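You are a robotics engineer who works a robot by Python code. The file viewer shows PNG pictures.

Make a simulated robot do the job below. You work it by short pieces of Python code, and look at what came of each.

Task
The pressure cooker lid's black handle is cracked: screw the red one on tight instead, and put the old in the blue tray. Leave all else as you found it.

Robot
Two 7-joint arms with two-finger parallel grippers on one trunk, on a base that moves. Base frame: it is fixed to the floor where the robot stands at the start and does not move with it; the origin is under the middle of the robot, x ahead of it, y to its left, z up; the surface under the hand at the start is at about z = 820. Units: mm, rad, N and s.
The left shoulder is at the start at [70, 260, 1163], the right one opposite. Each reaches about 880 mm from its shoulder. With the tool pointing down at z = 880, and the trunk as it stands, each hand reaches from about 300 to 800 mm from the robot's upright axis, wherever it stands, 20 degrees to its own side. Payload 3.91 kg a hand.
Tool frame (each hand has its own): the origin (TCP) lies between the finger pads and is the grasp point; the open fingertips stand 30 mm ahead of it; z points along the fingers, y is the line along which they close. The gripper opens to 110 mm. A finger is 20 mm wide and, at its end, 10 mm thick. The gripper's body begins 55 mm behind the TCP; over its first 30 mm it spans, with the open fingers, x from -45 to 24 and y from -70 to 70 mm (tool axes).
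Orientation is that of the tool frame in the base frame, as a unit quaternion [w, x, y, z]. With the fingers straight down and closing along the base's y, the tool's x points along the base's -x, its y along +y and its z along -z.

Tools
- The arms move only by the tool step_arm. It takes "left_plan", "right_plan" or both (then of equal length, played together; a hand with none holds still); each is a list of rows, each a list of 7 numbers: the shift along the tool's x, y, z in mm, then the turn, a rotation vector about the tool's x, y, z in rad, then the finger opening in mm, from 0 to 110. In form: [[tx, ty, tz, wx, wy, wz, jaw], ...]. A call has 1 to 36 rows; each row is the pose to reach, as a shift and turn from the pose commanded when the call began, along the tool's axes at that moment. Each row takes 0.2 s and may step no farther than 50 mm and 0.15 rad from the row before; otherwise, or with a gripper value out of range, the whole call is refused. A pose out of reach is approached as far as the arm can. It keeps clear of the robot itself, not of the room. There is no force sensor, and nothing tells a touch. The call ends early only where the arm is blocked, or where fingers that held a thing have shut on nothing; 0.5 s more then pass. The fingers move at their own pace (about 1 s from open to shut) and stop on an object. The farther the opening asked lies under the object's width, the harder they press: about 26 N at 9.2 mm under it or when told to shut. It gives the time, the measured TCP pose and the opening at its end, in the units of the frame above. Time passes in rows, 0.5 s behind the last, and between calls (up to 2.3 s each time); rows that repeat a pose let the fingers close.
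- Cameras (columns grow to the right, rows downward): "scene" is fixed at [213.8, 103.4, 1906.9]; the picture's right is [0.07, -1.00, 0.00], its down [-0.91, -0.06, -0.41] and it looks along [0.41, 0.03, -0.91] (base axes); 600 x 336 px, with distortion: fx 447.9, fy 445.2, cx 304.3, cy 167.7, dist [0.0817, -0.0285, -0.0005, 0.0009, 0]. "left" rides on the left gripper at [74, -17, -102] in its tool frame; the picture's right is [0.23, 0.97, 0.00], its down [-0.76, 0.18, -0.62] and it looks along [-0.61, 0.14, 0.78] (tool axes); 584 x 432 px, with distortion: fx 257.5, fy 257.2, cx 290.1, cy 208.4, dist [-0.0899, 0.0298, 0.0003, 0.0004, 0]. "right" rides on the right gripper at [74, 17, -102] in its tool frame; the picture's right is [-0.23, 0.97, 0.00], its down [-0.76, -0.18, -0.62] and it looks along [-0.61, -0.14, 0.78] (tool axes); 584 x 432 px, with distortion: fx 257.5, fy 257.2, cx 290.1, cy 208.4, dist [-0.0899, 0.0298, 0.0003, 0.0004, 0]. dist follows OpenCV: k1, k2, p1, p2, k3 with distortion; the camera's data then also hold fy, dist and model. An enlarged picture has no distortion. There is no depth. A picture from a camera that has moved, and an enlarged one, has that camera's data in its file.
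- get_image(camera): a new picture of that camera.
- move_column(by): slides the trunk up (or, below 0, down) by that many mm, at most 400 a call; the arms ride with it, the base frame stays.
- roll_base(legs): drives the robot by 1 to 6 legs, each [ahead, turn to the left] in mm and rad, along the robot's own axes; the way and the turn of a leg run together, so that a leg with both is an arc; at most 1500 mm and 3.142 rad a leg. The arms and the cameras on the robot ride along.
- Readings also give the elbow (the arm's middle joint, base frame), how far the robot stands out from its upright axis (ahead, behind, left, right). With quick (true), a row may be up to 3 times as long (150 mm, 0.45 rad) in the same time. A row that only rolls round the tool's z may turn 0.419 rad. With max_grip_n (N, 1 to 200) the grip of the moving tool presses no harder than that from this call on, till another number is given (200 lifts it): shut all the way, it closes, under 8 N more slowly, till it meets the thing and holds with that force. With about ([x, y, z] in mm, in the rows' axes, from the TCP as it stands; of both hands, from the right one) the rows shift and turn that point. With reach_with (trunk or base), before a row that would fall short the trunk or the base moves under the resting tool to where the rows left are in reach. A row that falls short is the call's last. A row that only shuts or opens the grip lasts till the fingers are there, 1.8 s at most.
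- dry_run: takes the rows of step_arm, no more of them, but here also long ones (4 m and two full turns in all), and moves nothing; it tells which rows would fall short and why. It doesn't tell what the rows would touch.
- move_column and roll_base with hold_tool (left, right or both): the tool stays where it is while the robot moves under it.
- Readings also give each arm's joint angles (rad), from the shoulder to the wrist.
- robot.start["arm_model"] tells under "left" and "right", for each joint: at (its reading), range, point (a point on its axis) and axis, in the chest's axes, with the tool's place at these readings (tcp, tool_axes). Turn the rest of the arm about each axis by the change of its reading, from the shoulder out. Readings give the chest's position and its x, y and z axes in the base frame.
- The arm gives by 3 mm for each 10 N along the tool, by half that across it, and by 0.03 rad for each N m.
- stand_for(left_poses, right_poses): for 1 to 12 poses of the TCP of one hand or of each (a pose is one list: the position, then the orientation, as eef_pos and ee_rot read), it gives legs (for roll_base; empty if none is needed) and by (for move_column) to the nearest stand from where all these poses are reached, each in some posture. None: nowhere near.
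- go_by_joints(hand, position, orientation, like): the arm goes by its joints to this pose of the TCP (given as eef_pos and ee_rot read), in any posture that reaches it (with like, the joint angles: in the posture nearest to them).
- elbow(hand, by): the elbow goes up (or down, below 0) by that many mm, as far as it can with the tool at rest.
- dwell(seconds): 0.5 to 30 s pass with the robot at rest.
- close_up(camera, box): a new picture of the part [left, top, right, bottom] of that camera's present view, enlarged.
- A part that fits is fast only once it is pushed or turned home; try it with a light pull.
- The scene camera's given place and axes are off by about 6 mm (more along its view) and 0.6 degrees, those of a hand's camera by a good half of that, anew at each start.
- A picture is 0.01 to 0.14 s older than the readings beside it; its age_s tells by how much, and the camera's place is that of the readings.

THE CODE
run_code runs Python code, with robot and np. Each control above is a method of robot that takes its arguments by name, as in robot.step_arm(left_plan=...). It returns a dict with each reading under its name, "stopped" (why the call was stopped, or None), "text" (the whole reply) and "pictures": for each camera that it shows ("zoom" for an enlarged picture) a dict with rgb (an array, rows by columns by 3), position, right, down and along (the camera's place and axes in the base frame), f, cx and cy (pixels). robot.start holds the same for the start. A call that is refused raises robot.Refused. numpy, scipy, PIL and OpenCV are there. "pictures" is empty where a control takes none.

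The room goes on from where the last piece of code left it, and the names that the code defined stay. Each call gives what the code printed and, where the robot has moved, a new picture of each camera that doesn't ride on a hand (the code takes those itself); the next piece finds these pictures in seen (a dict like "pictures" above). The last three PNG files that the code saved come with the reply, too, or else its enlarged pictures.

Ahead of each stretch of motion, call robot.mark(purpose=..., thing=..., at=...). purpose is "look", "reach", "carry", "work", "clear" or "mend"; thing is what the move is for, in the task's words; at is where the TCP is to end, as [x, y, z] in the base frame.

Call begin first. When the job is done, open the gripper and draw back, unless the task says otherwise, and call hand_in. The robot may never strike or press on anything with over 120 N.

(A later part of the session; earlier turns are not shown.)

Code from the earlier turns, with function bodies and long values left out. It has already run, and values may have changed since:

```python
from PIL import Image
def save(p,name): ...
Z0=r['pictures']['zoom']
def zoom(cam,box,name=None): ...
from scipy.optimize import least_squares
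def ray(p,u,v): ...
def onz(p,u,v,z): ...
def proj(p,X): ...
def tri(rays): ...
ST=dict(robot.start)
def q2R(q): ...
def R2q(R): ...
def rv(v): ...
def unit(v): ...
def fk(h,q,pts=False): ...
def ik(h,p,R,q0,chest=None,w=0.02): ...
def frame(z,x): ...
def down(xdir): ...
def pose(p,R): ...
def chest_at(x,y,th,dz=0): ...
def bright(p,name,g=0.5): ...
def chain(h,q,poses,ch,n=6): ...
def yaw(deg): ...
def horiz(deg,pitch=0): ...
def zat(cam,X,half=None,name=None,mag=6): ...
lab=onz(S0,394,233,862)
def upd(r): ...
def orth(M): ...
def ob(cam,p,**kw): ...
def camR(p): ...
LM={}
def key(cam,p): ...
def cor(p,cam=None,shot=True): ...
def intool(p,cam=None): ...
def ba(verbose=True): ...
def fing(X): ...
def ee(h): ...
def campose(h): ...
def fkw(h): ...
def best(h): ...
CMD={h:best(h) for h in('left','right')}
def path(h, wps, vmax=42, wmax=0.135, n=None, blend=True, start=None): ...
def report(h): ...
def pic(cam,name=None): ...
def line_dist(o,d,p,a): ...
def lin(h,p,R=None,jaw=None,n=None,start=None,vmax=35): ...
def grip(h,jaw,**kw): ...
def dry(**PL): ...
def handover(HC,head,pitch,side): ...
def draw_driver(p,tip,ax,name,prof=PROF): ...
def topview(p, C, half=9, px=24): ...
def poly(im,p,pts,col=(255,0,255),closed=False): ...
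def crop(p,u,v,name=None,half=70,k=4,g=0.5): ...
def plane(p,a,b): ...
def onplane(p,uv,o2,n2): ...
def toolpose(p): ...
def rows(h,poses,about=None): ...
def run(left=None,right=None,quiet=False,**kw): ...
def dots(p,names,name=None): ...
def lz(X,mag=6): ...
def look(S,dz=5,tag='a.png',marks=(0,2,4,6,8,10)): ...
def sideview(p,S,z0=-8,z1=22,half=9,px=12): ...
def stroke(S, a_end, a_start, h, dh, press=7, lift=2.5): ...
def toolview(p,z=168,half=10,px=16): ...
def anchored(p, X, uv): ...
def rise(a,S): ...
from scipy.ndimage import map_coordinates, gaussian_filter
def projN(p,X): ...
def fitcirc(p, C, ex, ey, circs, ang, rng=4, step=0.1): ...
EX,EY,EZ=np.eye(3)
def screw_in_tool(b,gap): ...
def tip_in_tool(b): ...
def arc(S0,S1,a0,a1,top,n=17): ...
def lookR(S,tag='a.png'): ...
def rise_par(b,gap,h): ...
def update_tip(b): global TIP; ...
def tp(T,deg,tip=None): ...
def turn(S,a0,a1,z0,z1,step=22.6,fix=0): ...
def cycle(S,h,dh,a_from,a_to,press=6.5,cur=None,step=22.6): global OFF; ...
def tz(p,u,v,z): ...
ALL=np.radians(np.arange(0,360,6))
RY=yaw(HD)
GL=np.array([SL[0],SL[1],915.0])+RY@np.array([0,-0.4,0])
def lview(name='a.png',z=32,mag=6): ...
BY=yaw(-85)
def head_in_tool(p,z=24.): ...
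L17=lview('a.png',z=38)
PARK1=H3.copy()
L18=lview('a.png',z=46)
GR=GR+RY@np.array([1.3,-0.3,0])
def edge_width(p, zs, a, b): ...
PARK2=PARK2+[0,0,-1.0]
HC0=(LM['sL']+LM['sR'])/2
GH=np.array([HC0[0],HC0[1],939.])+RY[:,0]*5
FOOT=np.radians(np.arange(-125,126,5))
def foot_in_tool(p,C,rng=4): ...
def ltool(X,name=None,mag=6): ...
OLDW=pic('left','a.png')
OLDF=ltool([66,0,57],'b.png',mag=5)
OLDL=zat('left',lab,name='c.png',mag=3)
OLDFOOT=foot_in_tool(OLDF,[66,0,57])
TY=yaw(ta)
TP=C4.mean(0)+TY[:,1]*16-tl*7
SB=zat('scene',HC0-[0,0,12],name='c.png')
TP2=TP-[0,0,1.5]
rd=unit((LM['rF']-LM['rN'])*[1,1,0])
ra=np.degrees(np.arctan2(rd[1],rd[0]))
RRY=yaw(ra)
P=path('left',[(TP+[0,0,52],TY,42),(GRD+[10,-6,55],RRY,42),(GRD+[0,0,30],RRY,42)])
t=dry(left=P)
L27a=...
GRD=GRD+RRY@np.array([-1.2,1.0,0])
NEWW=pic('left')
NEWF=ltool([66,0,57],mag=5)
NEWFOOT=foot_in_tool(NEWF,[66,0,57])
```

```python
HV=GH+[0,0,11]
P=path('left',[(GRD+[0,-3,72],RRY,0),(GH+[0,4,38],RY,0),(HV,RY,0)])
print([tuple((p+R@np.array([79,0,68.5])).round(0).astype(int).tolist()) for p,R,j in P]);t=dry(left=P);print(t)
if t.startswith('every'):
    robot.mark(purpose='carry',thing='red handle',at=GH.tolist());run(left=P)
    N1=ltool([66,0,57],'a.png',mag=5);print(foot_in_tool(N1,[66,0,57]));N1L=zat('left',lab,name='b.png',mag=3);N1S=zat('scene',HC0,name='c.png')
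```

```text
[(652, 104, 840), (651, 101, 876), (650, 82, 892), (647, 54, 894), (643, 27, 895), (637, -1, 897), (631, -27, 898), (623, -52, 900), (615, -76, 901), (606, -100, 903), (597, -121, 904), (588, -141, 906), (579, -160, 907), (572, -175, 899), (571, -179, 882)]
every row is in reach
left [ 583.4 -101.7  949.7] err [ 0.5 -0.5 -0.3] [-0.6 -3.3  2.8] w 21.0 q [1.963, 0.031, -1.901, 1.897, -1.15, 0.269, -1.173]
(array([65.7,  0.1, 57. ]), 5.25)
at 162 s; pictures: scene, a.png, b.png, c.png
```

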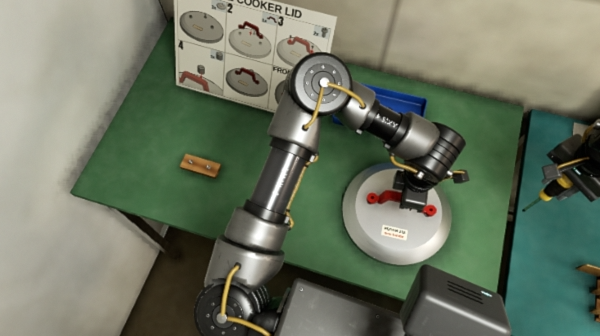

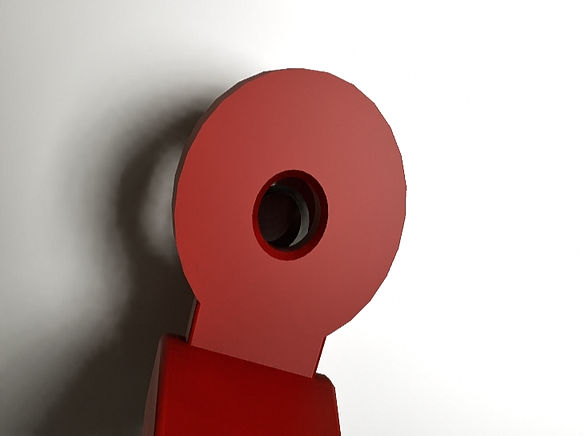

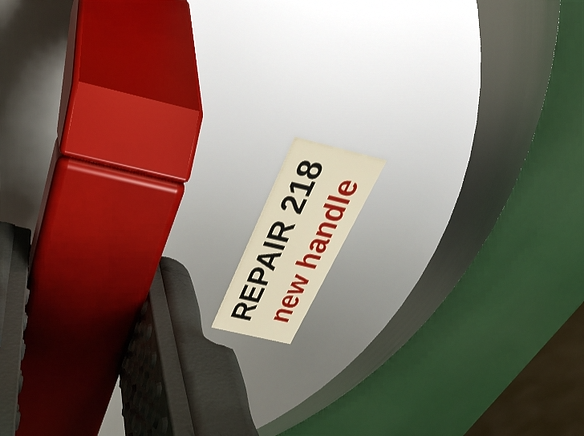

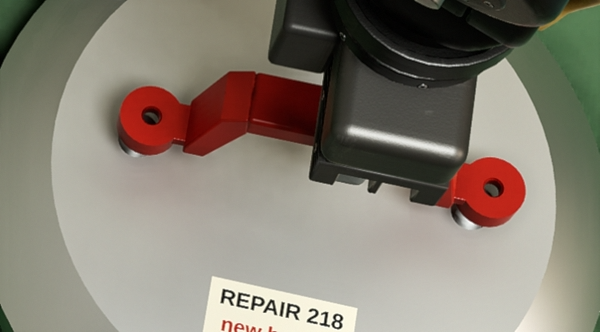

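```python
def sample(p,X,sig=0.8):
    g=gaussian_filter(p['rgb'].astype(float)[...,1],sig);x,y=projN(intool(p),X);return map_coordinates(g,[y,x],order=1,mode='nearest')
Z_OLD=57.5+882-864.6
c=[tz(OLDL,u,v,Z_OLD) for u,v in((219,322),(302,136),(385,157),(290,337))]
s,t=np.meshgrid(np.linspace(0,1,120),np.linspace(0,1,50));s=s.reshape(-1,1);t=t.reshape(-1,1);G=c[0]*(1-s)*(1-t)+c[1]*s*(1-t)+c[2]*s*t+c[3]*(1-s)*t
def nrm(v): return (v-v.mean())/v.std()
def relpose(p,dz):
    x=np.array([0,0,dz,0.])
    for sig in(3,1.5,.8):
        r0=nrm(sample(OLDL,G,sig));g=gaussian_filter(p['rgb'].astype(float)[...,1],sig);ct=intool(p)
        def f(x):
            u,v=projN(ct,G@rv([0,0,x[3]/100]).T+x[:3]);return nrm(map_coordinates(g,[v,u],order=1,mode='nearest'))-r0
        s=least_squares(f,x+1e-2,diff_step=1e-3);x=s.x
    return x,np.sqrt(np.mean(s.fun**2))
x,e=relpose(N1L,10);print('lid in tool, change from old grasp',x,e)
for X in([65.8,-0.1,57],[-74.2,-0.1,57]): print(rv([0,0,x[3]/100])@X+x[:3])
cs=cor(N1S);zf=882+x[2]+0.7
print('scene feet',onz(cs,151,116,zf)-LM['sL'],onz(cs,494,189,zf)-LM['sR'])
cs=cor(SB);print('scene posts',onz(cs,147,123.5,877)-LM['sL'],onz(cs,483,196.5,877)-LM['sR'])
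Image.fromarray(np.hstack([crop(OLDF,289,213,half=50,k=5),crop(N1,289,213,half=50,k=5)])).save('a.png')
RIGHT=np.radians(np.arange(20,190,5))
print(fitcirc(intool(OLDF),np.array([65.8,0,62]),EX,EY,[(2.5,EZ*.8)],RIGHT,rng=1.5,step=.05),fitcirc(intool(N1),np.array([65.8,0,62+x[2]]),EX,EY,[(2.5,EZ*.8),(3.4,EZ*0)],RIGHT,rng=1.5,step=.05))
```

```text
lid in tool, change from old grasp [-1.885  0.257  8.925  0.609] 0.045475296114699096
[63.914  0.558 65.925]
[-76.083  -0.294  65.925]
scene feet [ 1.194 -2.307  5.483] [ 0.982 -2.711  5.553]
scene posts [ 0.315 -0.157 -9.143] [-0.286  0.572 -9.072]
(array([65.65,  1.05, 62.  ]), 2.13) (array([64.3  ,  0.95 , 70.925]), 1.84)
at 162 s; pictures: a.png
```

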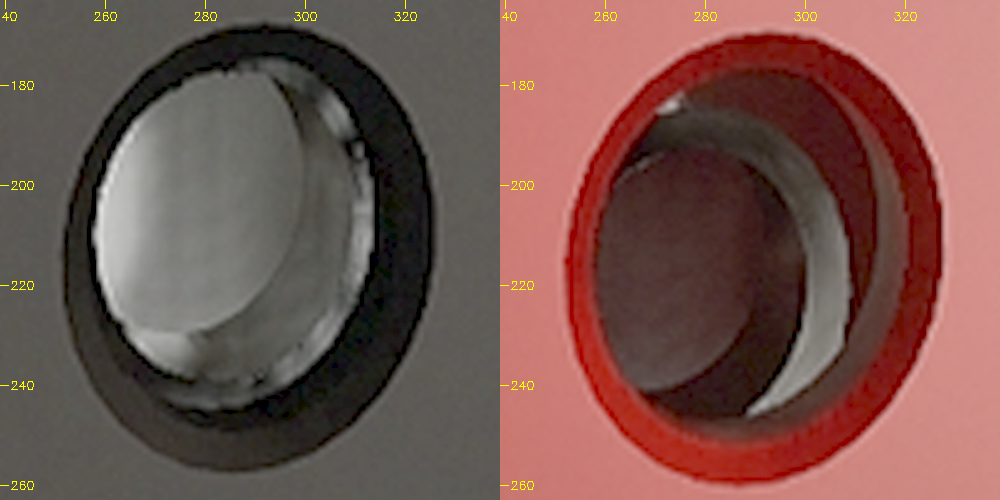

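```python
RY2=RY@rv([0,0,0.006]);HV2=HV+RY@np.array([-1.55,0.3,0])
run(left=[(HV2+[0,0,-z],RY2,0.) for z in (1,3.5,6.5,9.5,12)])
N2=ltool([66,0,57],'a.png',mag=5);print(foot_in_tool(N2,[66,0,57]));N2L=zat('left',lab,mag=3);N2S=zat('scene',HC0,name='c.png')
x,e=relpose(N2L,0);print('lid in tool, change from old grasp',x,e)
Image.fromarray(np.hstack([crop(OLDF,289,213,half=50,k=5),crop(N2,289,213,half=50,k=5)])).save('b.png')
```

```text
left [583.1 -99.7 937.7] err [ 0.2  0.  -0.3] [ 0.4 -4.   0.4] w 21.0 q [1.941, 0.033, -1.915, 1.904, -1.143, 0.241, -1.178]
(array([65.6,  0.1, 57. ]), 5.02)
lid in tool, change from old grasp [ 0.699 -1.211 -2.468 -0.129] 0.04528087609503417
at 163 s; pictures: scene, a.png, c.png, b.png
```

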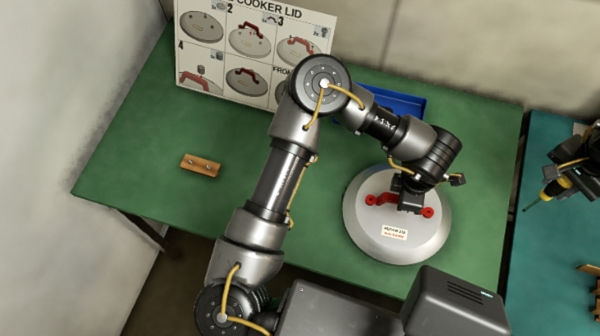

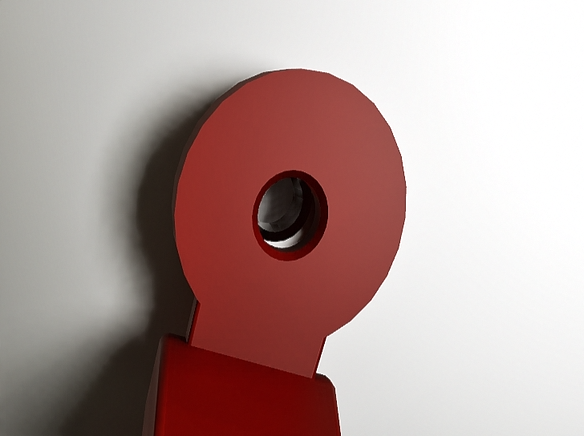

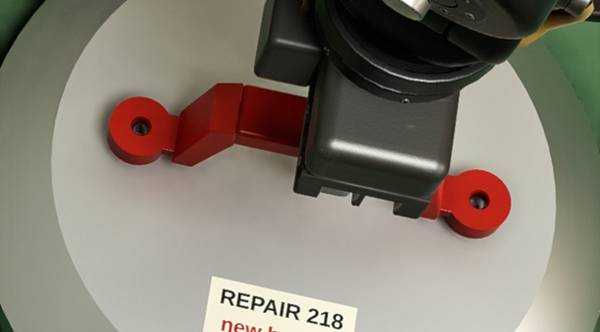

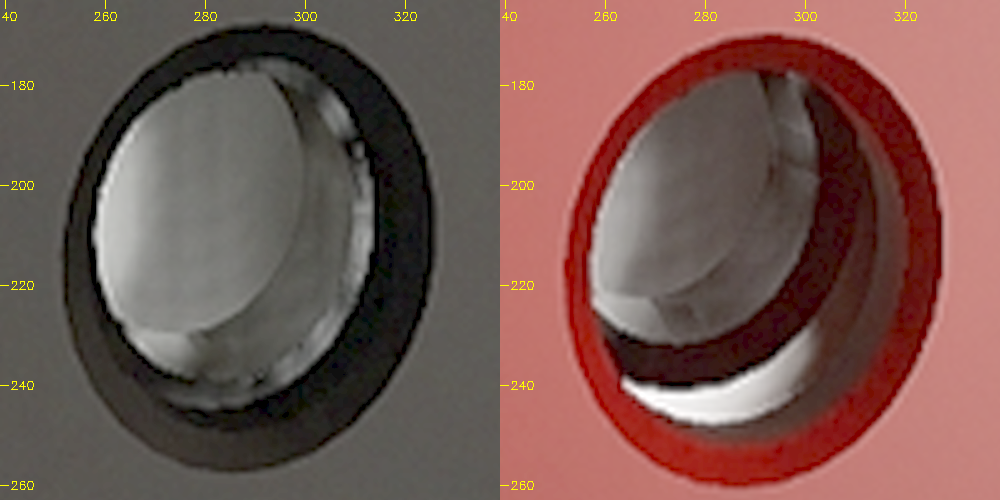

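```python
HV3=CMD['left'][0]+RY@np.array([0.75,-0.9,0.9])
run(left=[(HV3,RY2,0.)])
N2=ltool([66,0,57],mag=5);print(foot_in_tool(N2,[66,0,57]));N2L=zat('left',lab,mag=3);N2S=zat('scene',HC0,name='c.png')
x,e=relpose(N2L,-2);print('lid in tool, change from old grasp',x,e)
Image.fromarray(np.hstack([crop(OLDF,289,213,half=50,k=5),crop(N2,289,213,half=50,k=5)])).save('b.png')
def scene_feet(p):
    c=cor(p,'scene');return [(fitcirc(c,LM[s]*[1,1,0]+[0,0,882],EX,EY,[(12.9,np.zeros(3))],np.radians(np.arange(a-130,a+130,5)),rng=3)[0]-LM[s])[:2] for s,a in(('sL',81),('sR',-99))]
print('old',scene_feet(Z0),'new',scene_feet(N2S))
```

```text
left [583.1 -99.6 937.6] err [-0.5  1.   0.5] [ 0.2 -2.1 -0.3] w 21.0 q [1.939, 0.033, -1.915, 1.901, -1.143, 0.244, -1.183]
(array([65.7,  0.1, 57. ]), 5.09)
lid in tool, change from old grasp [ 0.598 -0.863 -2.318 -0.205] 0.04101261331172376
old [array([ 0.2, -0.1]), array([0. , 0.5])] new [array([0.3, 0.6]), array([-0.6,  1.2])]
at 164 s; pictures: scene, c.png, b.png
```

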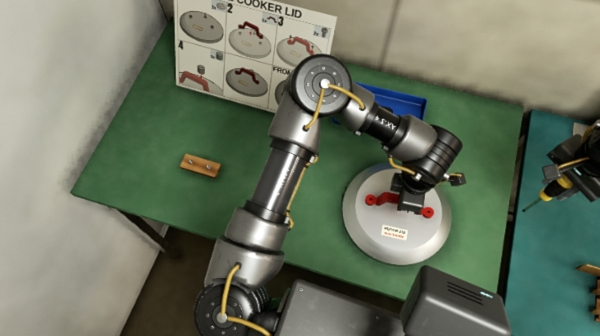

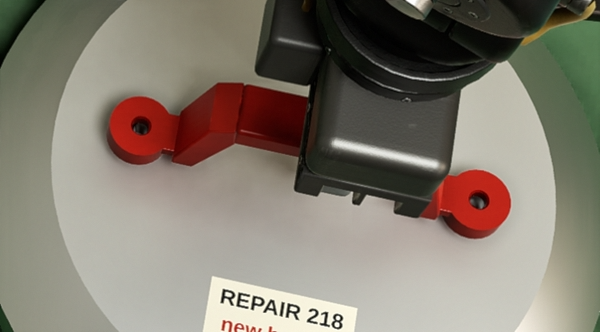

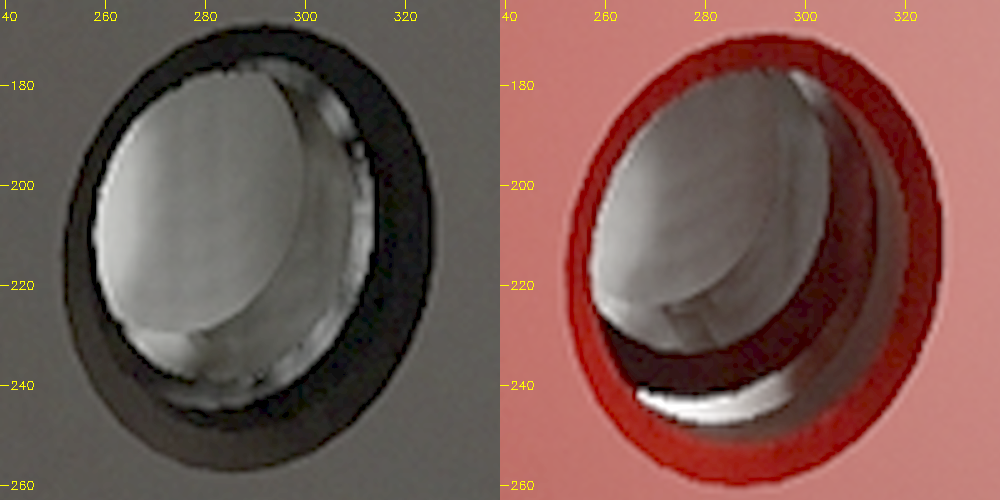

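```python
run(left=[(HV3+[0,0,1.5],RY2,0.)])
N2=ltool([66,0,57],mag=5);N2L=zat('left',lab,mag=3);N2S=zat('scene',HC0,name='c.png')
x,e=relpose(N2L,-2);print('lid in tool, change from old grasp',x,e)
Image.fromarray(np.hstack([crop(OLDF,289,213,half=50,k=5),crop(N2,289,213,half=50,k=5)])).save('b.png');print('new',scene_feet(N2S))
```

```text
left [583.9 -99.3 938.1] err [ 0.2  1.2 -0.5] [ 0.2 -2.8  0.1] w 21.0 q [1.941, 0.033, -1.916, 1.899, -1.143, 0.244, -1.185]
lid in tool, change from old grasp [ 0.621  0.179 -2.334 -0.174] 0.04307424289110071
new [array([1.2, 0.6]), array([0.3, 1.1])]
at 164 s; pictures: scene, c.png, b.png
```

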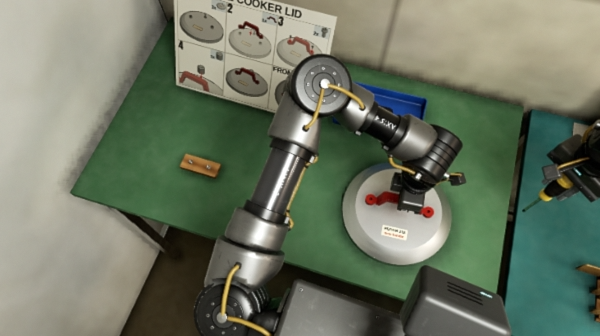

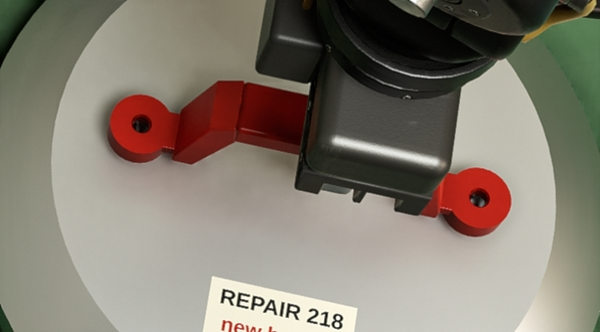

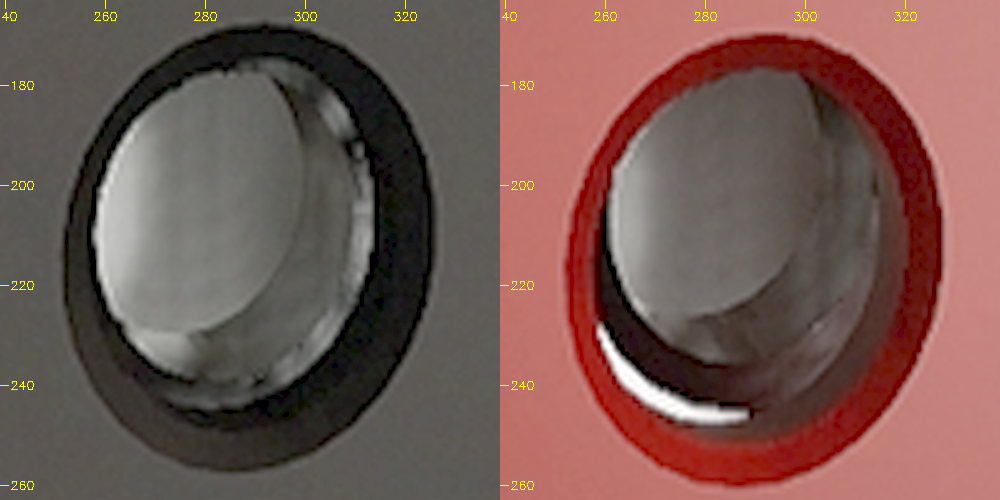

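```python
HV4=CMD['left'][0]+RY@np.array([0.7,0.45,0]);RY3=RY2@rv([0,0,-0.002])
run(left=[(HV4,RY3,0.)])
N2=ltool([66,0,57],mag=5);N2L=zat('left',lab,mag=3);N2S=zat('scene',HC0,name='c.png')
x,e=relpose(N2L,-2);print('lid in tool, change from old grasp',x,e)
Image.fromarray(np.hstack([crop(OLDF,289,213,half=50,k=5),crop(N2,289,213,half=50,k=5)])).save('b.png');print('new',scene_feet(N2S))
```

```text
left [583.9 -99.4 938.1] err [ 0.9  1.8 -0.5] [-0.  -3.5 -1.9] w 21.0 q [1.941, 0.033, -1.916, 1.899, -1.143, 0.243, -1.185]
lid in tool, change from old grasp [ 0.645  0.356 -2.425 -0.155] 0.04672294580228767
new [array([1.7, 0.4]), array([0.9, 1. ])]
at 164 s; pictures: scene, c.png, b.png
```

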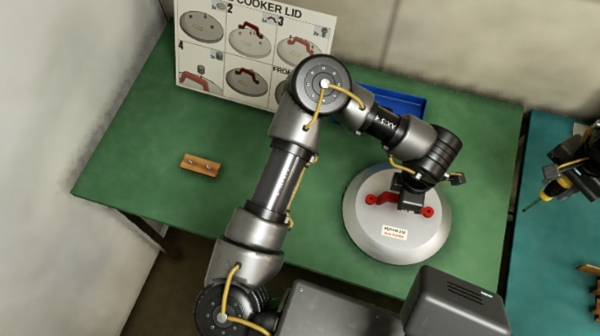

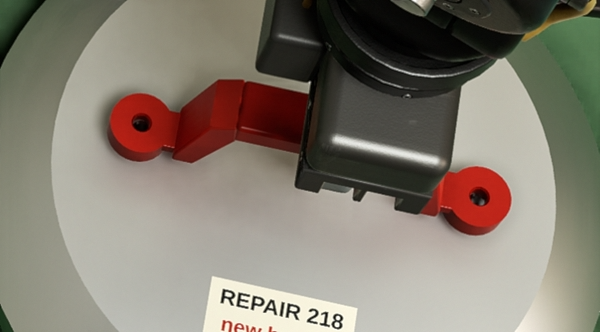

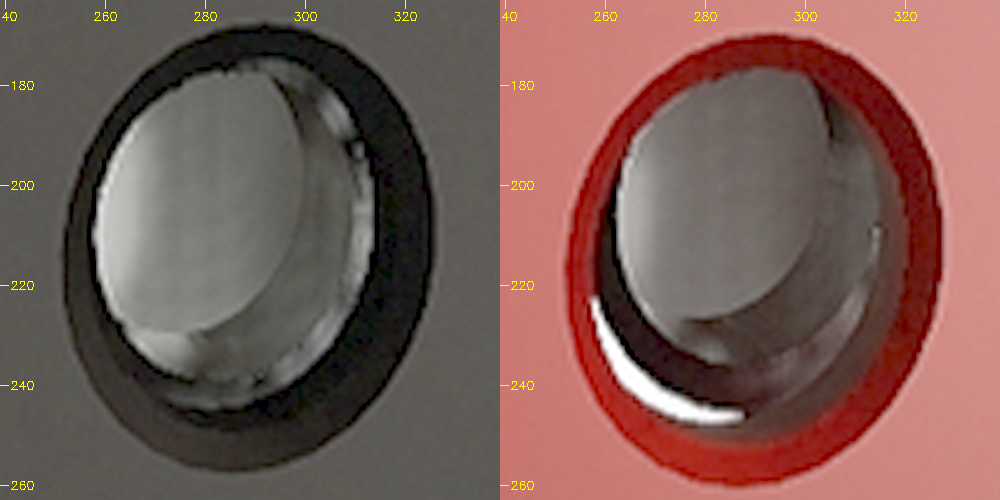

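```python
HV5=CMD['left'][0]+RY@np.array([0.7,0.7,-0.3])
run(left=[(HV5,RY3,0.)])
N2=ltool([66,0,57],mag=5);N2L=zat('left',lab,mag=3);N2S=zat('scene',HC0,name='c.png')
x,e=relpose(N2L,-2);print('lid in tool, change from old grasp',x,e)
Image.fromarray(np.hstack([crop(OLDF,289,213,half=50,k=5),crop(N2,289,213,half=50,k=5)])).save('b.png');print('new',scene_feet(N2S))
```

```text
left [ 583.2 -100.4  938.5] err [ 0.9  1.3 -0.4] [ 0.3 -4.1 -2.1] w 21.0 q [1.941, 0.03, -1.915, 1.899, -1.143, 0.244, -1.182]
lid in tool, change from old grasp [-0.723 -0.084 -2.105 -0.252] 0.04622179832581456
new [array([ 1.2, -0.8]), array([ 0.3, -0.2])]
at 165 s; pictures: scene, c.png, b.png
```

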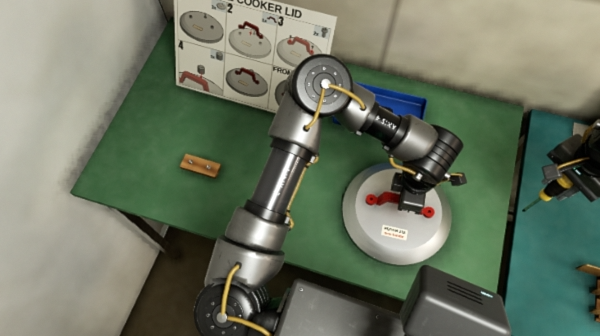

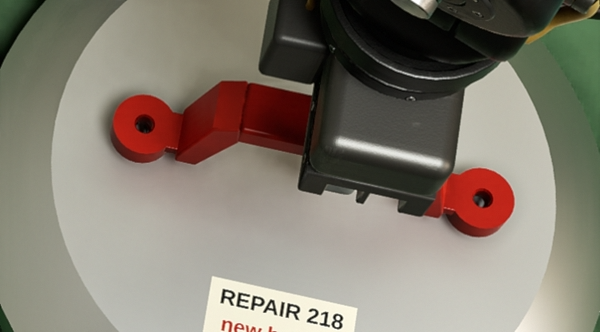

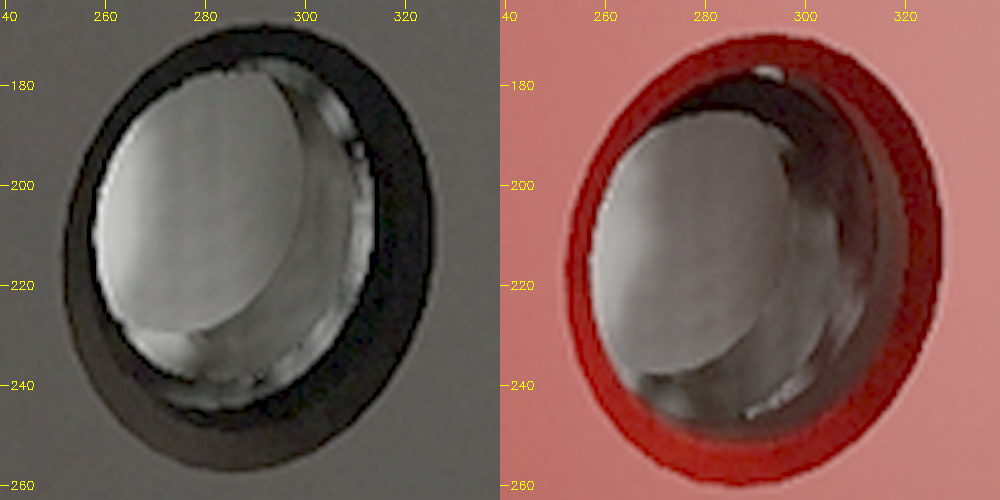

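```python
robot.mark(purpose='clear',thing='red handle',at=(HV5+[0,0,45]).tolist())
grip('left',40,quiet=True);N3=ltool([66,0,57],mag=5);Image.fromarray(np.hstack([crop(N2,289,213,half=50,k=5),crop(N3,289,213,half=50,k=5)])).save('b.png')
robot.mark(purpose='reach',thing='screw in the block',at=PARK2.tolist())
P=path('left',[(HV5+[0,2,50],RY,40),([635,200,975],yaw(-90),24),(PARK2+[-2,-12,48],BY,24),(PARK2+[0,0,14],BY,24)])
print([tuple((p+R[:,2]*30).round(0).astype(int).tolist())+(round(j),) for p,R,j in P])
```

```text
[(582, -101, 928, 40), (584, -88, 954, 40), (591, -53, 957, 37), (597, -14, 955, 35), (604, 23, 953, 33), (611, 62, 951, 31), (618, 101, 950, 29), (624, 138, 948, 27), (631, 177, 946, 25), (638, 215, 939, 24), (645, 252, 927, 24), (652, 287, 915, 24), (659, 324, 902, 24), (666, 361, 889, 24), (670, 387, 866, 24), (671, 393, 849, 24)]
at 166 s; pictures: scene, b.png
```

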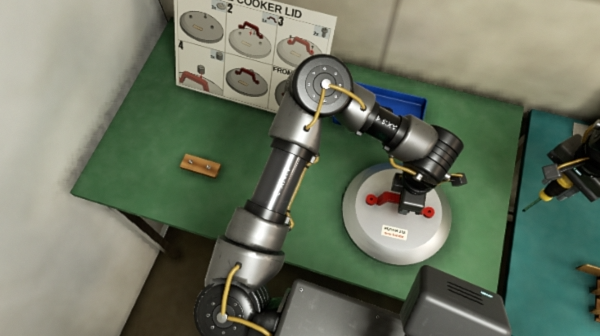

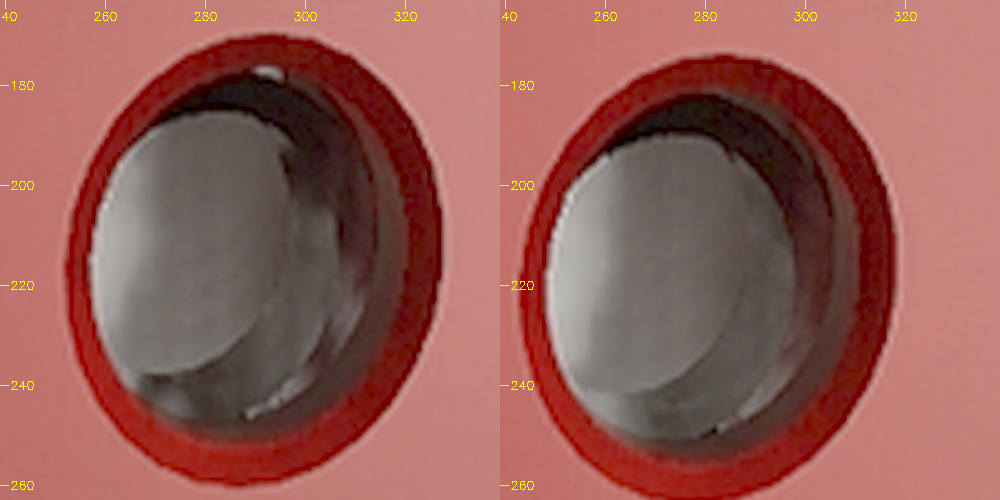

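```python
run(left=P)
L30=lview('a.png',z=38);pl,Rl=best('left');print(pl[2]-838.5,head_in_tool(L30,pl[2]-838.5))
N4S=zat('scene',HC0,name='c.png');print('feet',scene_feet(N4S))
def block_height(z0):
    # distance from the block's three sharp edges/corners is checked by eye; here: head size
    pass
L30w=zoom('left',[195,60,405,215],'b.png');L30w['cam']='left'
```

```text
left [674.6 395.5 878.7] err [ 3.2  2.7 -0.4] [-2.8 -1.8  1.5] w 25.1 q [2.033, 1.299, -2.238, 1.923, -1.321, 0.038, -2.204]
40.17968600238146 (array([ 0.5 ,  3.2 , 40.18]), 2.52)
feet [array([ 1. , -0.9]), array([ 0.1, -0.3])]
at 169 s; pictures: scene, a.png, c.png, b.png
```

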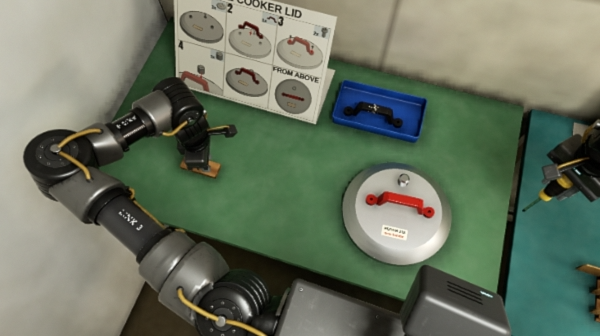

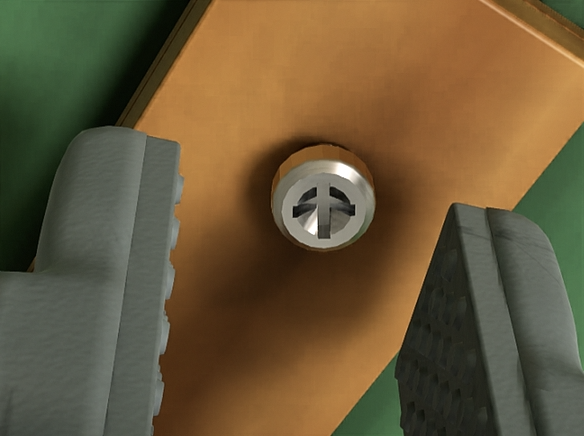

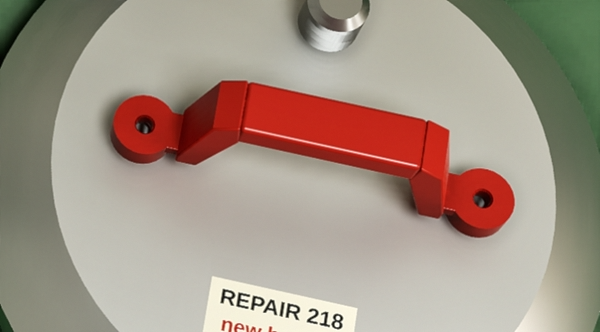

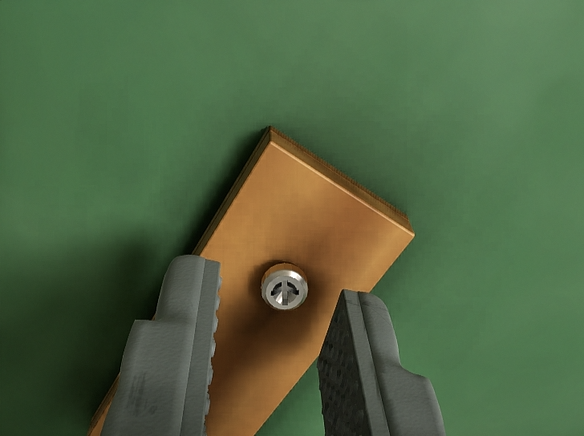

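```python
K2=PARK2+BY@np.array([0.6,2.6,1.3])
run(left=lin('left',K2,BY,24,n=2))
L31=lview('a.png',z=38);pl,Rl=best('left');print(pl[2]-838.5,head_in_tool(L31,24.5))
```

```text
left [670.5 393.5 864.2] err [1.7 1.6 0.4] [-3.2 -4.4  1.7] w 25.1 q [2.023, 1.293, -2.285, 1.934, -1.264, 0.014, -2.192]
25.711738745950584 (array([-0.1, -1.4, 24.5]), 2.47)
at 170 s; pictures: scene, a.png
```

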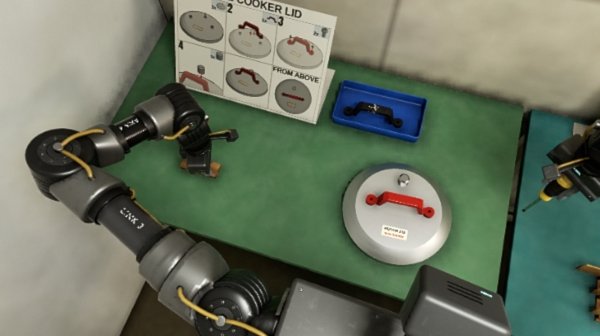

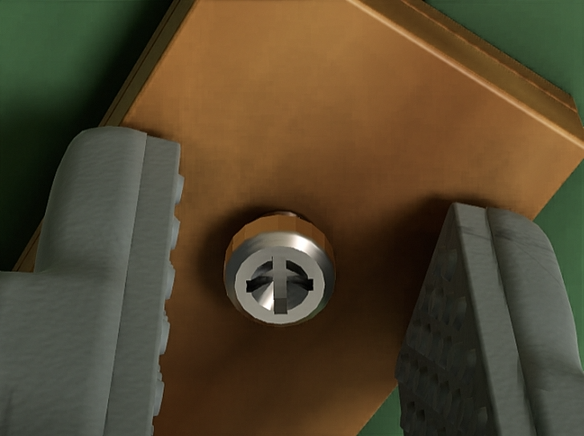

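```python
K2=K2+BY@np.array([0,-1.6,0.5])
run(left=[(K2,BY,20.),(K2,BY,0.)],max_grip_n=14)
L32=lview('b.png',z=38);X,q=head_in_tool(L32);print(X,q)
if 9<ST['left_width']<11.5 and np.hypot(X[0],X[1])<2:
    J1=np.array([GR[0],GR[1],882+53.])
    robot.mark(purpose='carry',thing='screw for the red handle',at=GR.tolist())
    P=[(K2+[0,0,z],BY,0.) for z in(3,11)]
    P+=path('left',[(K2+[0,0,45],BY,0),([640,220,980],yaw(-90),0),(GR+[1,4,84],RY,0),(J1,RY,0)],start=P[-1][:2])
    print([tuple((p+R[:,2]*39).round(0)[1:].astype(int).tolist()) for p,R,j in P]);run(left=P)
    L33=lview('a.png',z=44);pl,Rl=best('left');print('head',head_in_tool(L33),'foot',foot_in_tool(L33,[0,0,pl[2]-882]))
```

```text
left [671.5 394.1 862.7] err [ 1.1  2.  -0.6] [-3.6 -1.8  2.9] w 10.0 q [2.014, 1.292, -2.283, 1.925, -1.26, 0.016, -2.197]
[-0.3  0.1 24. ] 1.85
[(392, 827), (392, 835), (392, 855), (369, 879), (333, 894), (296, 909), (260, 924), (223, 938), (185, 943), (146, 945), (107, 947), (68, 949), (29, 950), (-11, 952), (-50, 954), (-89, 956), (-128, 958), (-158, 950), (-166, 917), (-167, 896)]
left [ 573.  -166.1  932.8] err [-0.2  0.9 -2.2] [0.7 1.  1.5] w 9.9 q [1.948, -0.145, -1.95, 1.696, -1.094, 0.318, -1.185]
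head (array([-0.3,  0.1, 24. ]), 1.64) foot (array([ 0.5  ,  0.4  , 50.782]), 2.76)
at 176 s; pictures: scene, b.png, a.png
```

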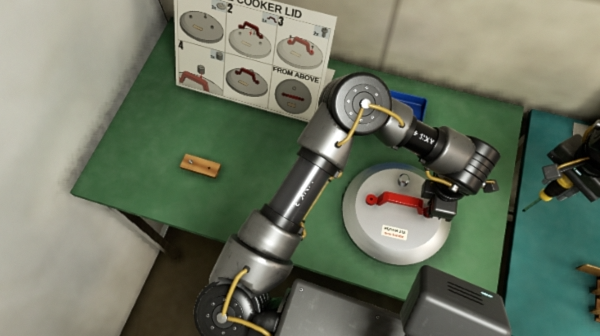

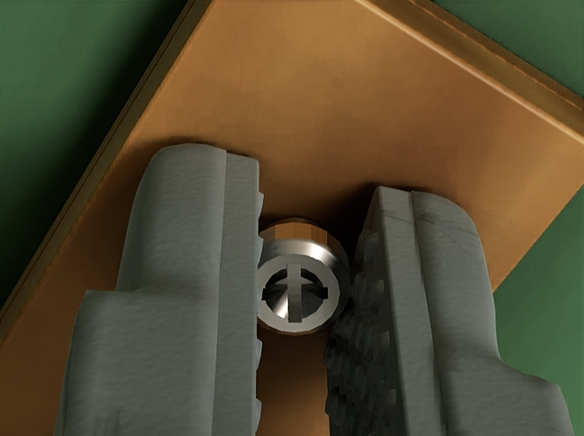

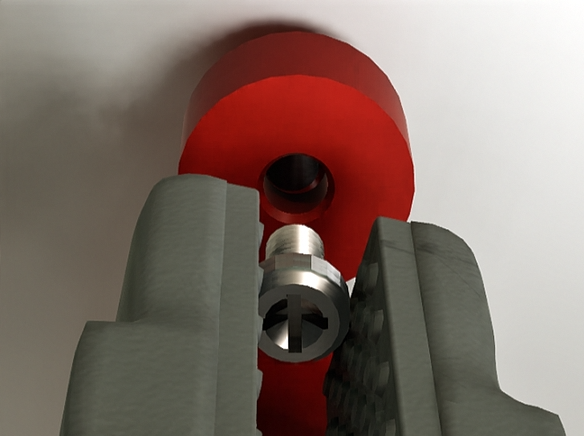

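```python
def foot_z(p,z0,ang=np.radians(np.arange(-95,90,3)),x0=0,y0=0):
    c=intool(p);g=gaussian_filter(np.sqrt(p['rgb'].astype(float)),(0.7,0.7,0));X=np.array([x0,y0,z0],float);X=fitcirc(c,X,EX,EY,[(12.9,np.zeros(3))],ang,rng=3)[0]
    rr=np.arange(12.2,13.6,0.02);pts=[]
    for a in ang:
        u=np.array([np.cos(a),np.sin(a),0]);x,y=projN(c,X+rr[:,None]*u);v=np.stack([map_coordinates(g[...,k],[y,x],order=3,mode='nearest') for k in range(3)],-1)
        d=np.linalg.norm(np.gradient(v,axis=0),axis=1);pts.append((X+rr[d.argmax()]*u)[:2])
    pts=np.array(pts);s=least_squares(lambda q:np.linalg.norm(pts-q[:2],axis=1)-q[2],[X[0],X[1],12.9],loss='soft_l1',f_scale=0.05)
    return s.x
print('ref old seated',foot_z(OLDF,58.5,FOOT,66),'red hover',foot_z(L27a,87.7,FOOT,64.6,1.4),'L18',foot_z(L18,54.5),'now',foot_z(L33,50.8))
J2=J1+RY@np.array([0.4,0.3,0]);J2[2]=882+43
run(left=lin('left',J2,n=2));L34=lview('a.png',z=38);pl,Rl=best('left');print(pl[2]-882,foot_z(L34,pl[2]-882));crop(L34,292,215,'b.png',half=60,k=5,g=.7)
```

```text
ref old seated [65.622 -0.129 13.124] red hover [64.518  1.348 13.031] L18 [ 1.366 -0.01  13.005] now [ 0.527  0.349 12.889]
left [ 572.1 -166.4  924.8] err [-0.7  0.9 -0.2] [1.6 1.2 0.4] w 9.9 q [1.932, -0.152, -1.958, 1.693, -1.089, 0.304, -1.185]
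42.83350854757771 [-0.354 -0.038 12.981]
at 178 s; pictures: scene, a.png, b.png
```

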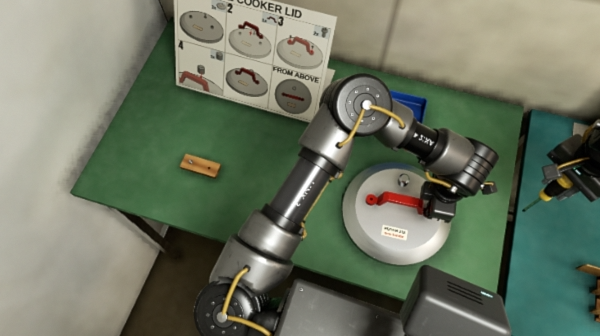

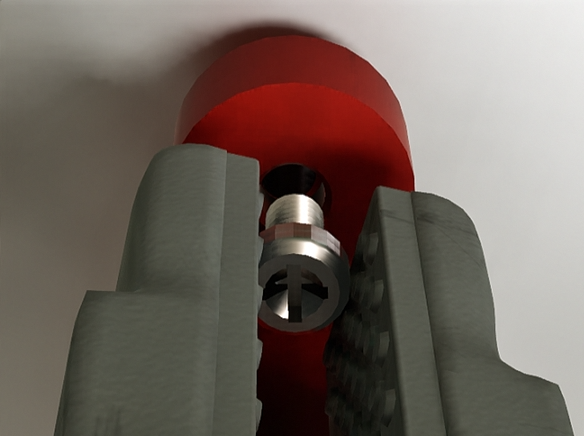

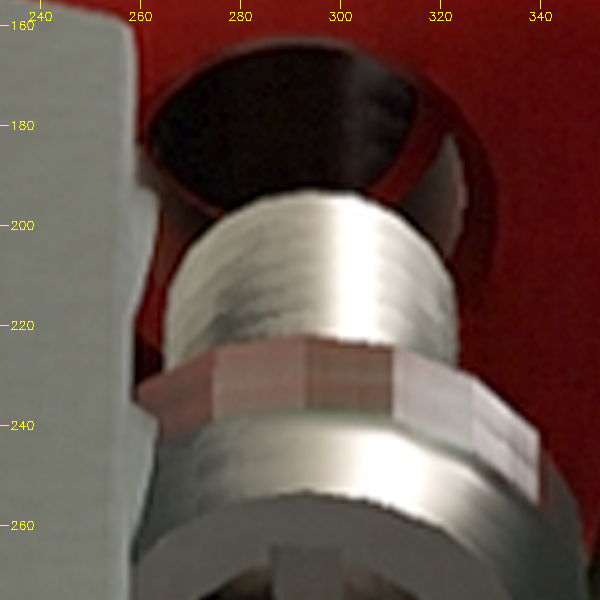

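```python
J3=J2+RY@np.array([-0.2,0,0])+[0,0,-9.2]
run(left=lin('left',J3,n=3));L35=lview('a.png',z=38);pl,Rl=best('left');print(pl[2]-882,foot_z(L35,pl[2]-882,np.radians(np.arange(-60,75,3))),head_in_tool(L35))
print('feet',scene_feet(zat('scene',HC0))[0])
```

```text
left [ 572.4 -166.1  916.3] err [-0.4  1.1  0.5] [1.6 1.3 0.7] w 9.9 q [1.916, -0.154, -1.969, 1.691, -1.084, 0.288, -1.187]
34.32081082488821 [ 0.164  0.242 13.054] (array([-0.4,  0.1, 24. ]), 1.64)
feet [ 1.  -0.9]
at 179 s; pictures: scene, a.png
```

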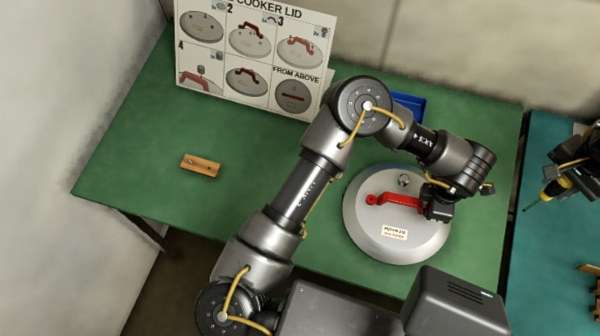

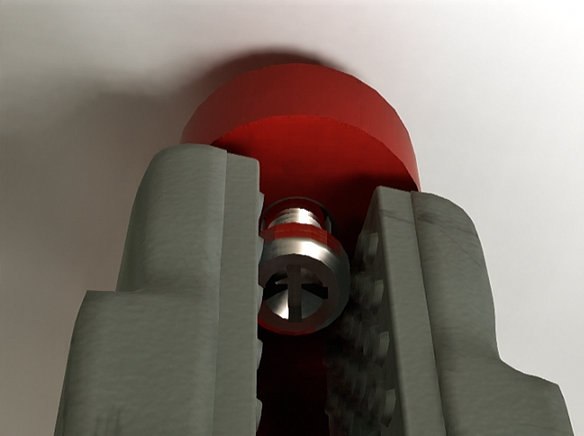

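```python
robot.mark(purpose='clear',thing='screw for the red handle',at=(J3+[0,0,70]).tolist())
run(left=[(J3+[0,0,-0.5],RY,0.),(J3+[0,0,-0.5],RY,22.)]);L36=lview('a.png',z=38);print(head_in_tool(L36),foot_z(L36,33.3))
```

```text
left [ 573.2 -166.   914.7] err [ 0.4  1.1 -0.6] [0.3 1.4 0.2] w 22.2 q [1.913, -0.154, -1.97, 1.689, -1.082, 0.286, -1.189]
(array([-0.5,  0.2, 24. ]), 2.16) [ 0.231  0.472 12.815]
at 179 s; pictures: scene, a.png
```

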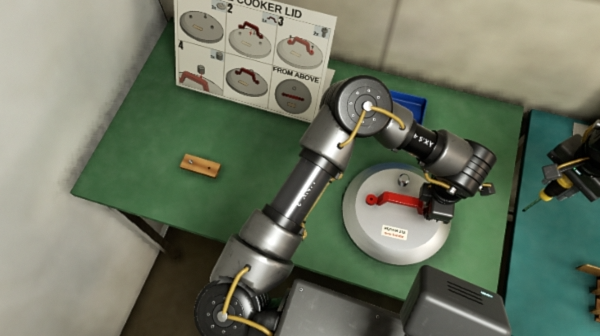

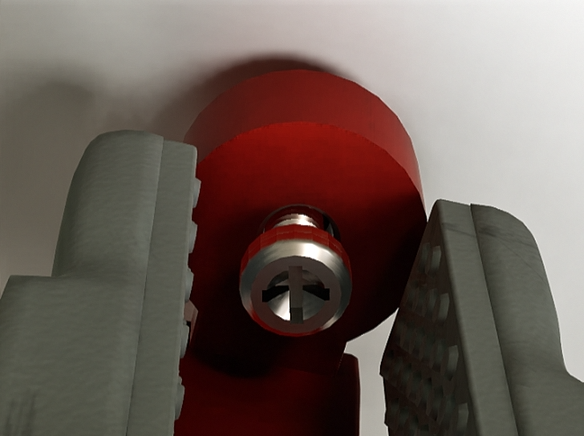

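```python
robot.mark(purpose='reach',thing='screw in the block',at=PARK1.tolist())
P=path('left',[(J3+[1,3,82],RY,22),([640,240,975],yaw(-90),24),(PARK1+[-2,-12,50],BY,24),(PARK1+[0,0,14],BY,24)])
P+=[(PARK1+[0,0,z],BY,24.) for z in(5,0.5)]
print([tuple((p+R[:,2]*30).round(0)[1:].astype(int).tolist()) for p,R,j in P]);run(left=P)
L37=lview('a.png',z=38);pl,Rl=best('left');print(pl[2]-838.5,head_in_tool(L37,25))
print(edge_width(L17,33,(10,110,100,230,1),(125,200,500,584,-1)),edge_width(L37,33,(10,110,100,230,1),(125,200,500,584,-1)))
```

```text
[(-166, 906), (-165, 945), (-145, 966), (-106, 965), (-65, 962), (-24, 960), (15, 958), (56, 955), (96, 953), (137, 951), (176, 949), (217, 946), (256, 940), (295, 927), (334, 915), (371, 903), (409, 890), (435, 867), (441, 848), (441, 839), (441, 835)]
left [684.2 442.6 863.4] err [ 0.7  1.3 -1.4] [-0.3  1.6  0.7] w 25.1 q [2.042, 1.342, -2.295, 1.775, -1.292, 0.049, -2.391]
24.86848073528381 (array([-0.5,  0.5, 25. ]), 2.36)
(np.float64(41.54947602409623), array([-0.946, -0.324])) (np.float64(41.460545591907106), array([-0.948, -0.319]))
at 184 s; pictures: scene, a.png
```

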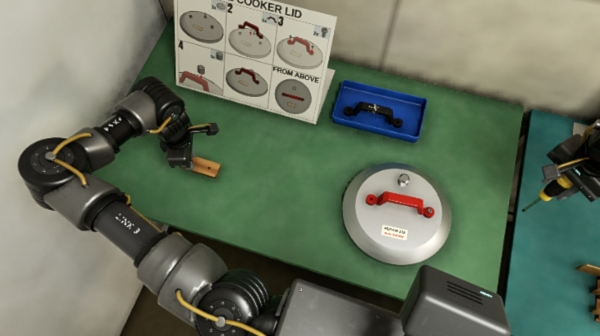

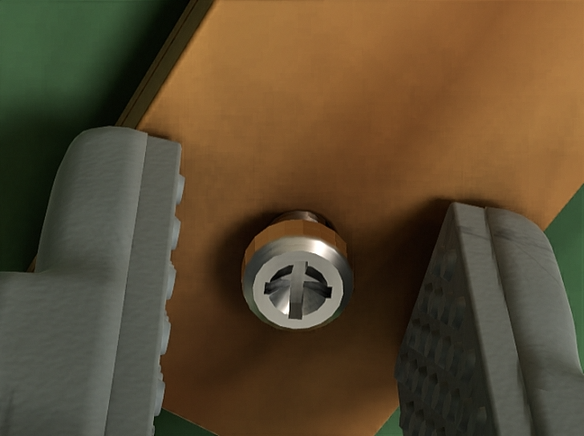

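```python
K1=CMD['left'][0].copy();grip('left',0,max_grip_n=14)
L38=lview('b.png',z=38);X,q=head_in_tool(L38,25);print(X,q)
if 9<ST['left_width']<11.5 and np.hypot(X[0],X[1])<2:
    J1=np.array([GL[0]+0.3,GL[1]-0.8,882+52.])
    robot.mark(purpose='carry',thing='screw for the red handle',at=GL.tolist())
    P=[(K1+[0,0,z],BY,0.) for z in(3,11)]
    P+=path('left',[(K1+[0,0,45],BY,0),(J1+[8,55,26],RY,0),(J1+[0,0,14],RY,0),(J1,RY,0)],start=P[-1][:2])
    print([tuple((p+R[:,2]*39).round(0)[1:].astype(int).tolist()) for p,R,j in P]);run(left=P)
    L39=lview('a.png',z=44);pl,Rl=best('left');print('head',head_in_tool(L39,25),'hole',fitcirc(intool(L39),np.array([0,0,pl[2]-882]),EX,EY,[(4.2,np.zeros(3))],ALL))
```

```text
left [683.6 442.6 862.8] err [ 0.1  1.3 -2. ] [-0.   2.1  0.6] w 10.1 q [2.04, 1.344, -2.295, 1.777, -1.292, 0.047, -2.391]
[-0.6  0.2 25. ] 1.84
[(441, 829), (441, 837), (441, 856), (417, 874), (376, 879), (335, 884), (296, 888), (256, 893), (215, 898), (176, 903), (135, 908), (96, 913), (56, 918), (15, 918), (-20, 908), (-28, 895)]
left [595.2 -27.3 933.6] err [ 0.1  0.7 -0.4] [-2.7 -1.9  1.6] w 9.8 q [1.916, 0.23, -1.906, 2.073, -1.189, 0.173, -1.211]
head (array([-0.7,  0.3, 25. ]), 1.71) hole (array([ 0.9  ,  0.6  , 51.593]), 2.29)
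at 189 s; pictures: scene, b.png, a.png
```

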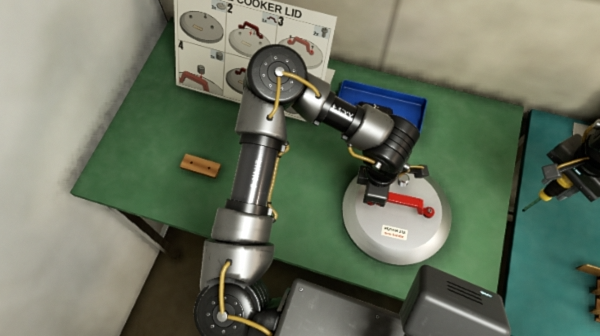

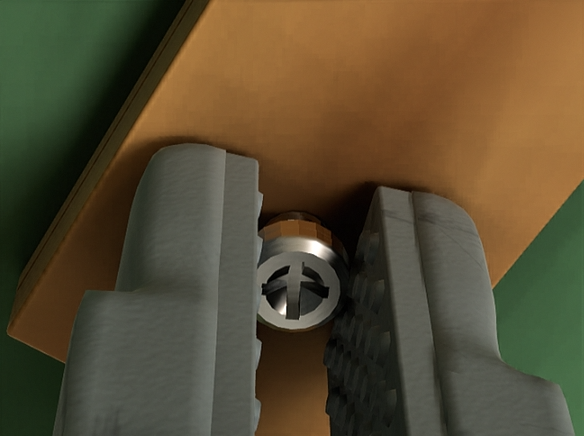

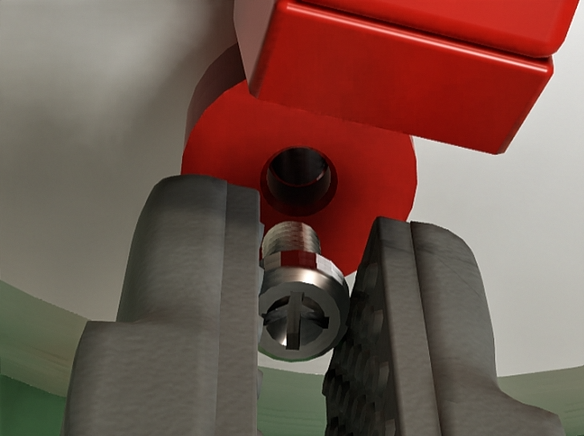

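```python
print(tz(L39,290,222,39)-2.8*unit([74,-17,0]),tz(L33,294.5,225,38.6)-2.8*unit([74,-17,0]))
J2=J1+RY@np.array([0.9,0.9,0]);J2[2]=882+43
run(left=lin('left',J2,n=2));L40=lview('a.png',z=38);pl,Rl=best('left');print(pl[2]-882,fitcirc(intool(L40),np.array([0,0,pl[2]-882]),EX,EY,[(4.2,np.zeros(3))],np.radians(np.arange(-70,110,4)),rng=1.5));crop(L40,292,215,'b.png',half=60,k=5,g=.7)
```

```text
[-0.31  -0.193 39.   ] [-0.331  0.28  38.6  ]
left [594.3 -27.8 925.8] err [0.3 1.  0.8] [-4.5 -2.   0.8] w 9.8 q [1.899, 0.227, -1.913, 2.073, -1.185, 0.152, -1.211]
43.822703613147155 (array([-0.4  , -0.5  , 43.823]), 2.02)
at 190 s; pictures: scene, a.png, b.png
```

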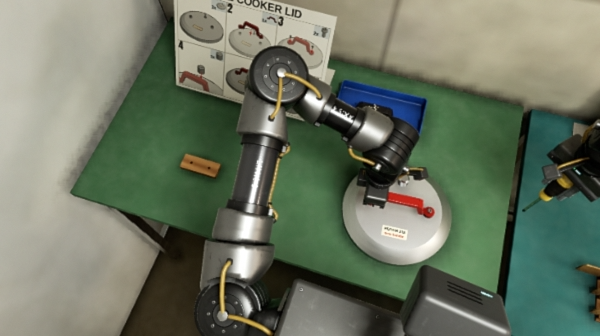

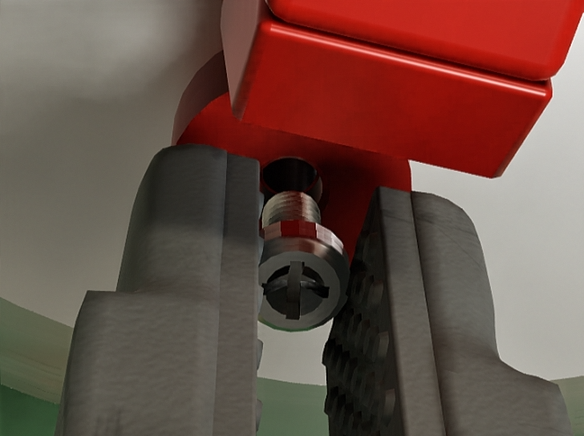

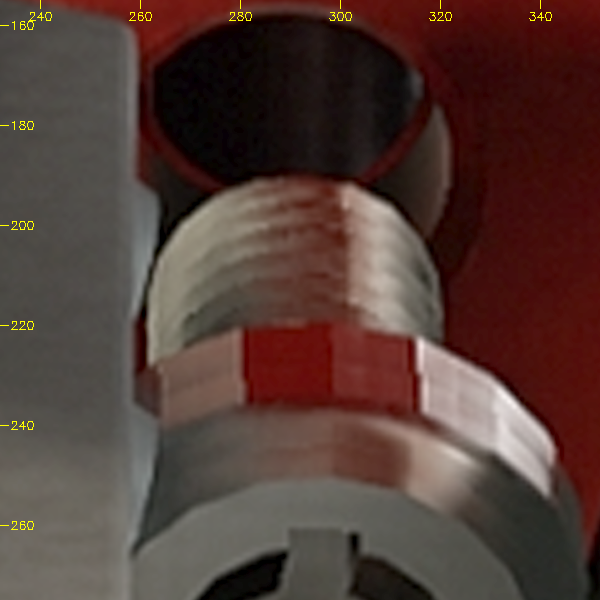

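```python
J3=J2+[0,0,-9.6]
run(left=lin('left',J3,n=3));L41=lview('a.png',z=38);pl,Rl=best('left');print(pl[2]-882,head_in_tool(L41,25))
```

```text
left [593.8 -27.9 915.7] err [-0.2  0.8  0.3] [-3.7 -1.4  0.8] w 9.9 q [1.878, 0.222, -1.923, 2.068, -1.18, 0.129, -1.213]
33.705556672504486 (array([-1.1,  0.2, 25. ]), 1.73)
at 191 s; pictures: scene, a.png
```

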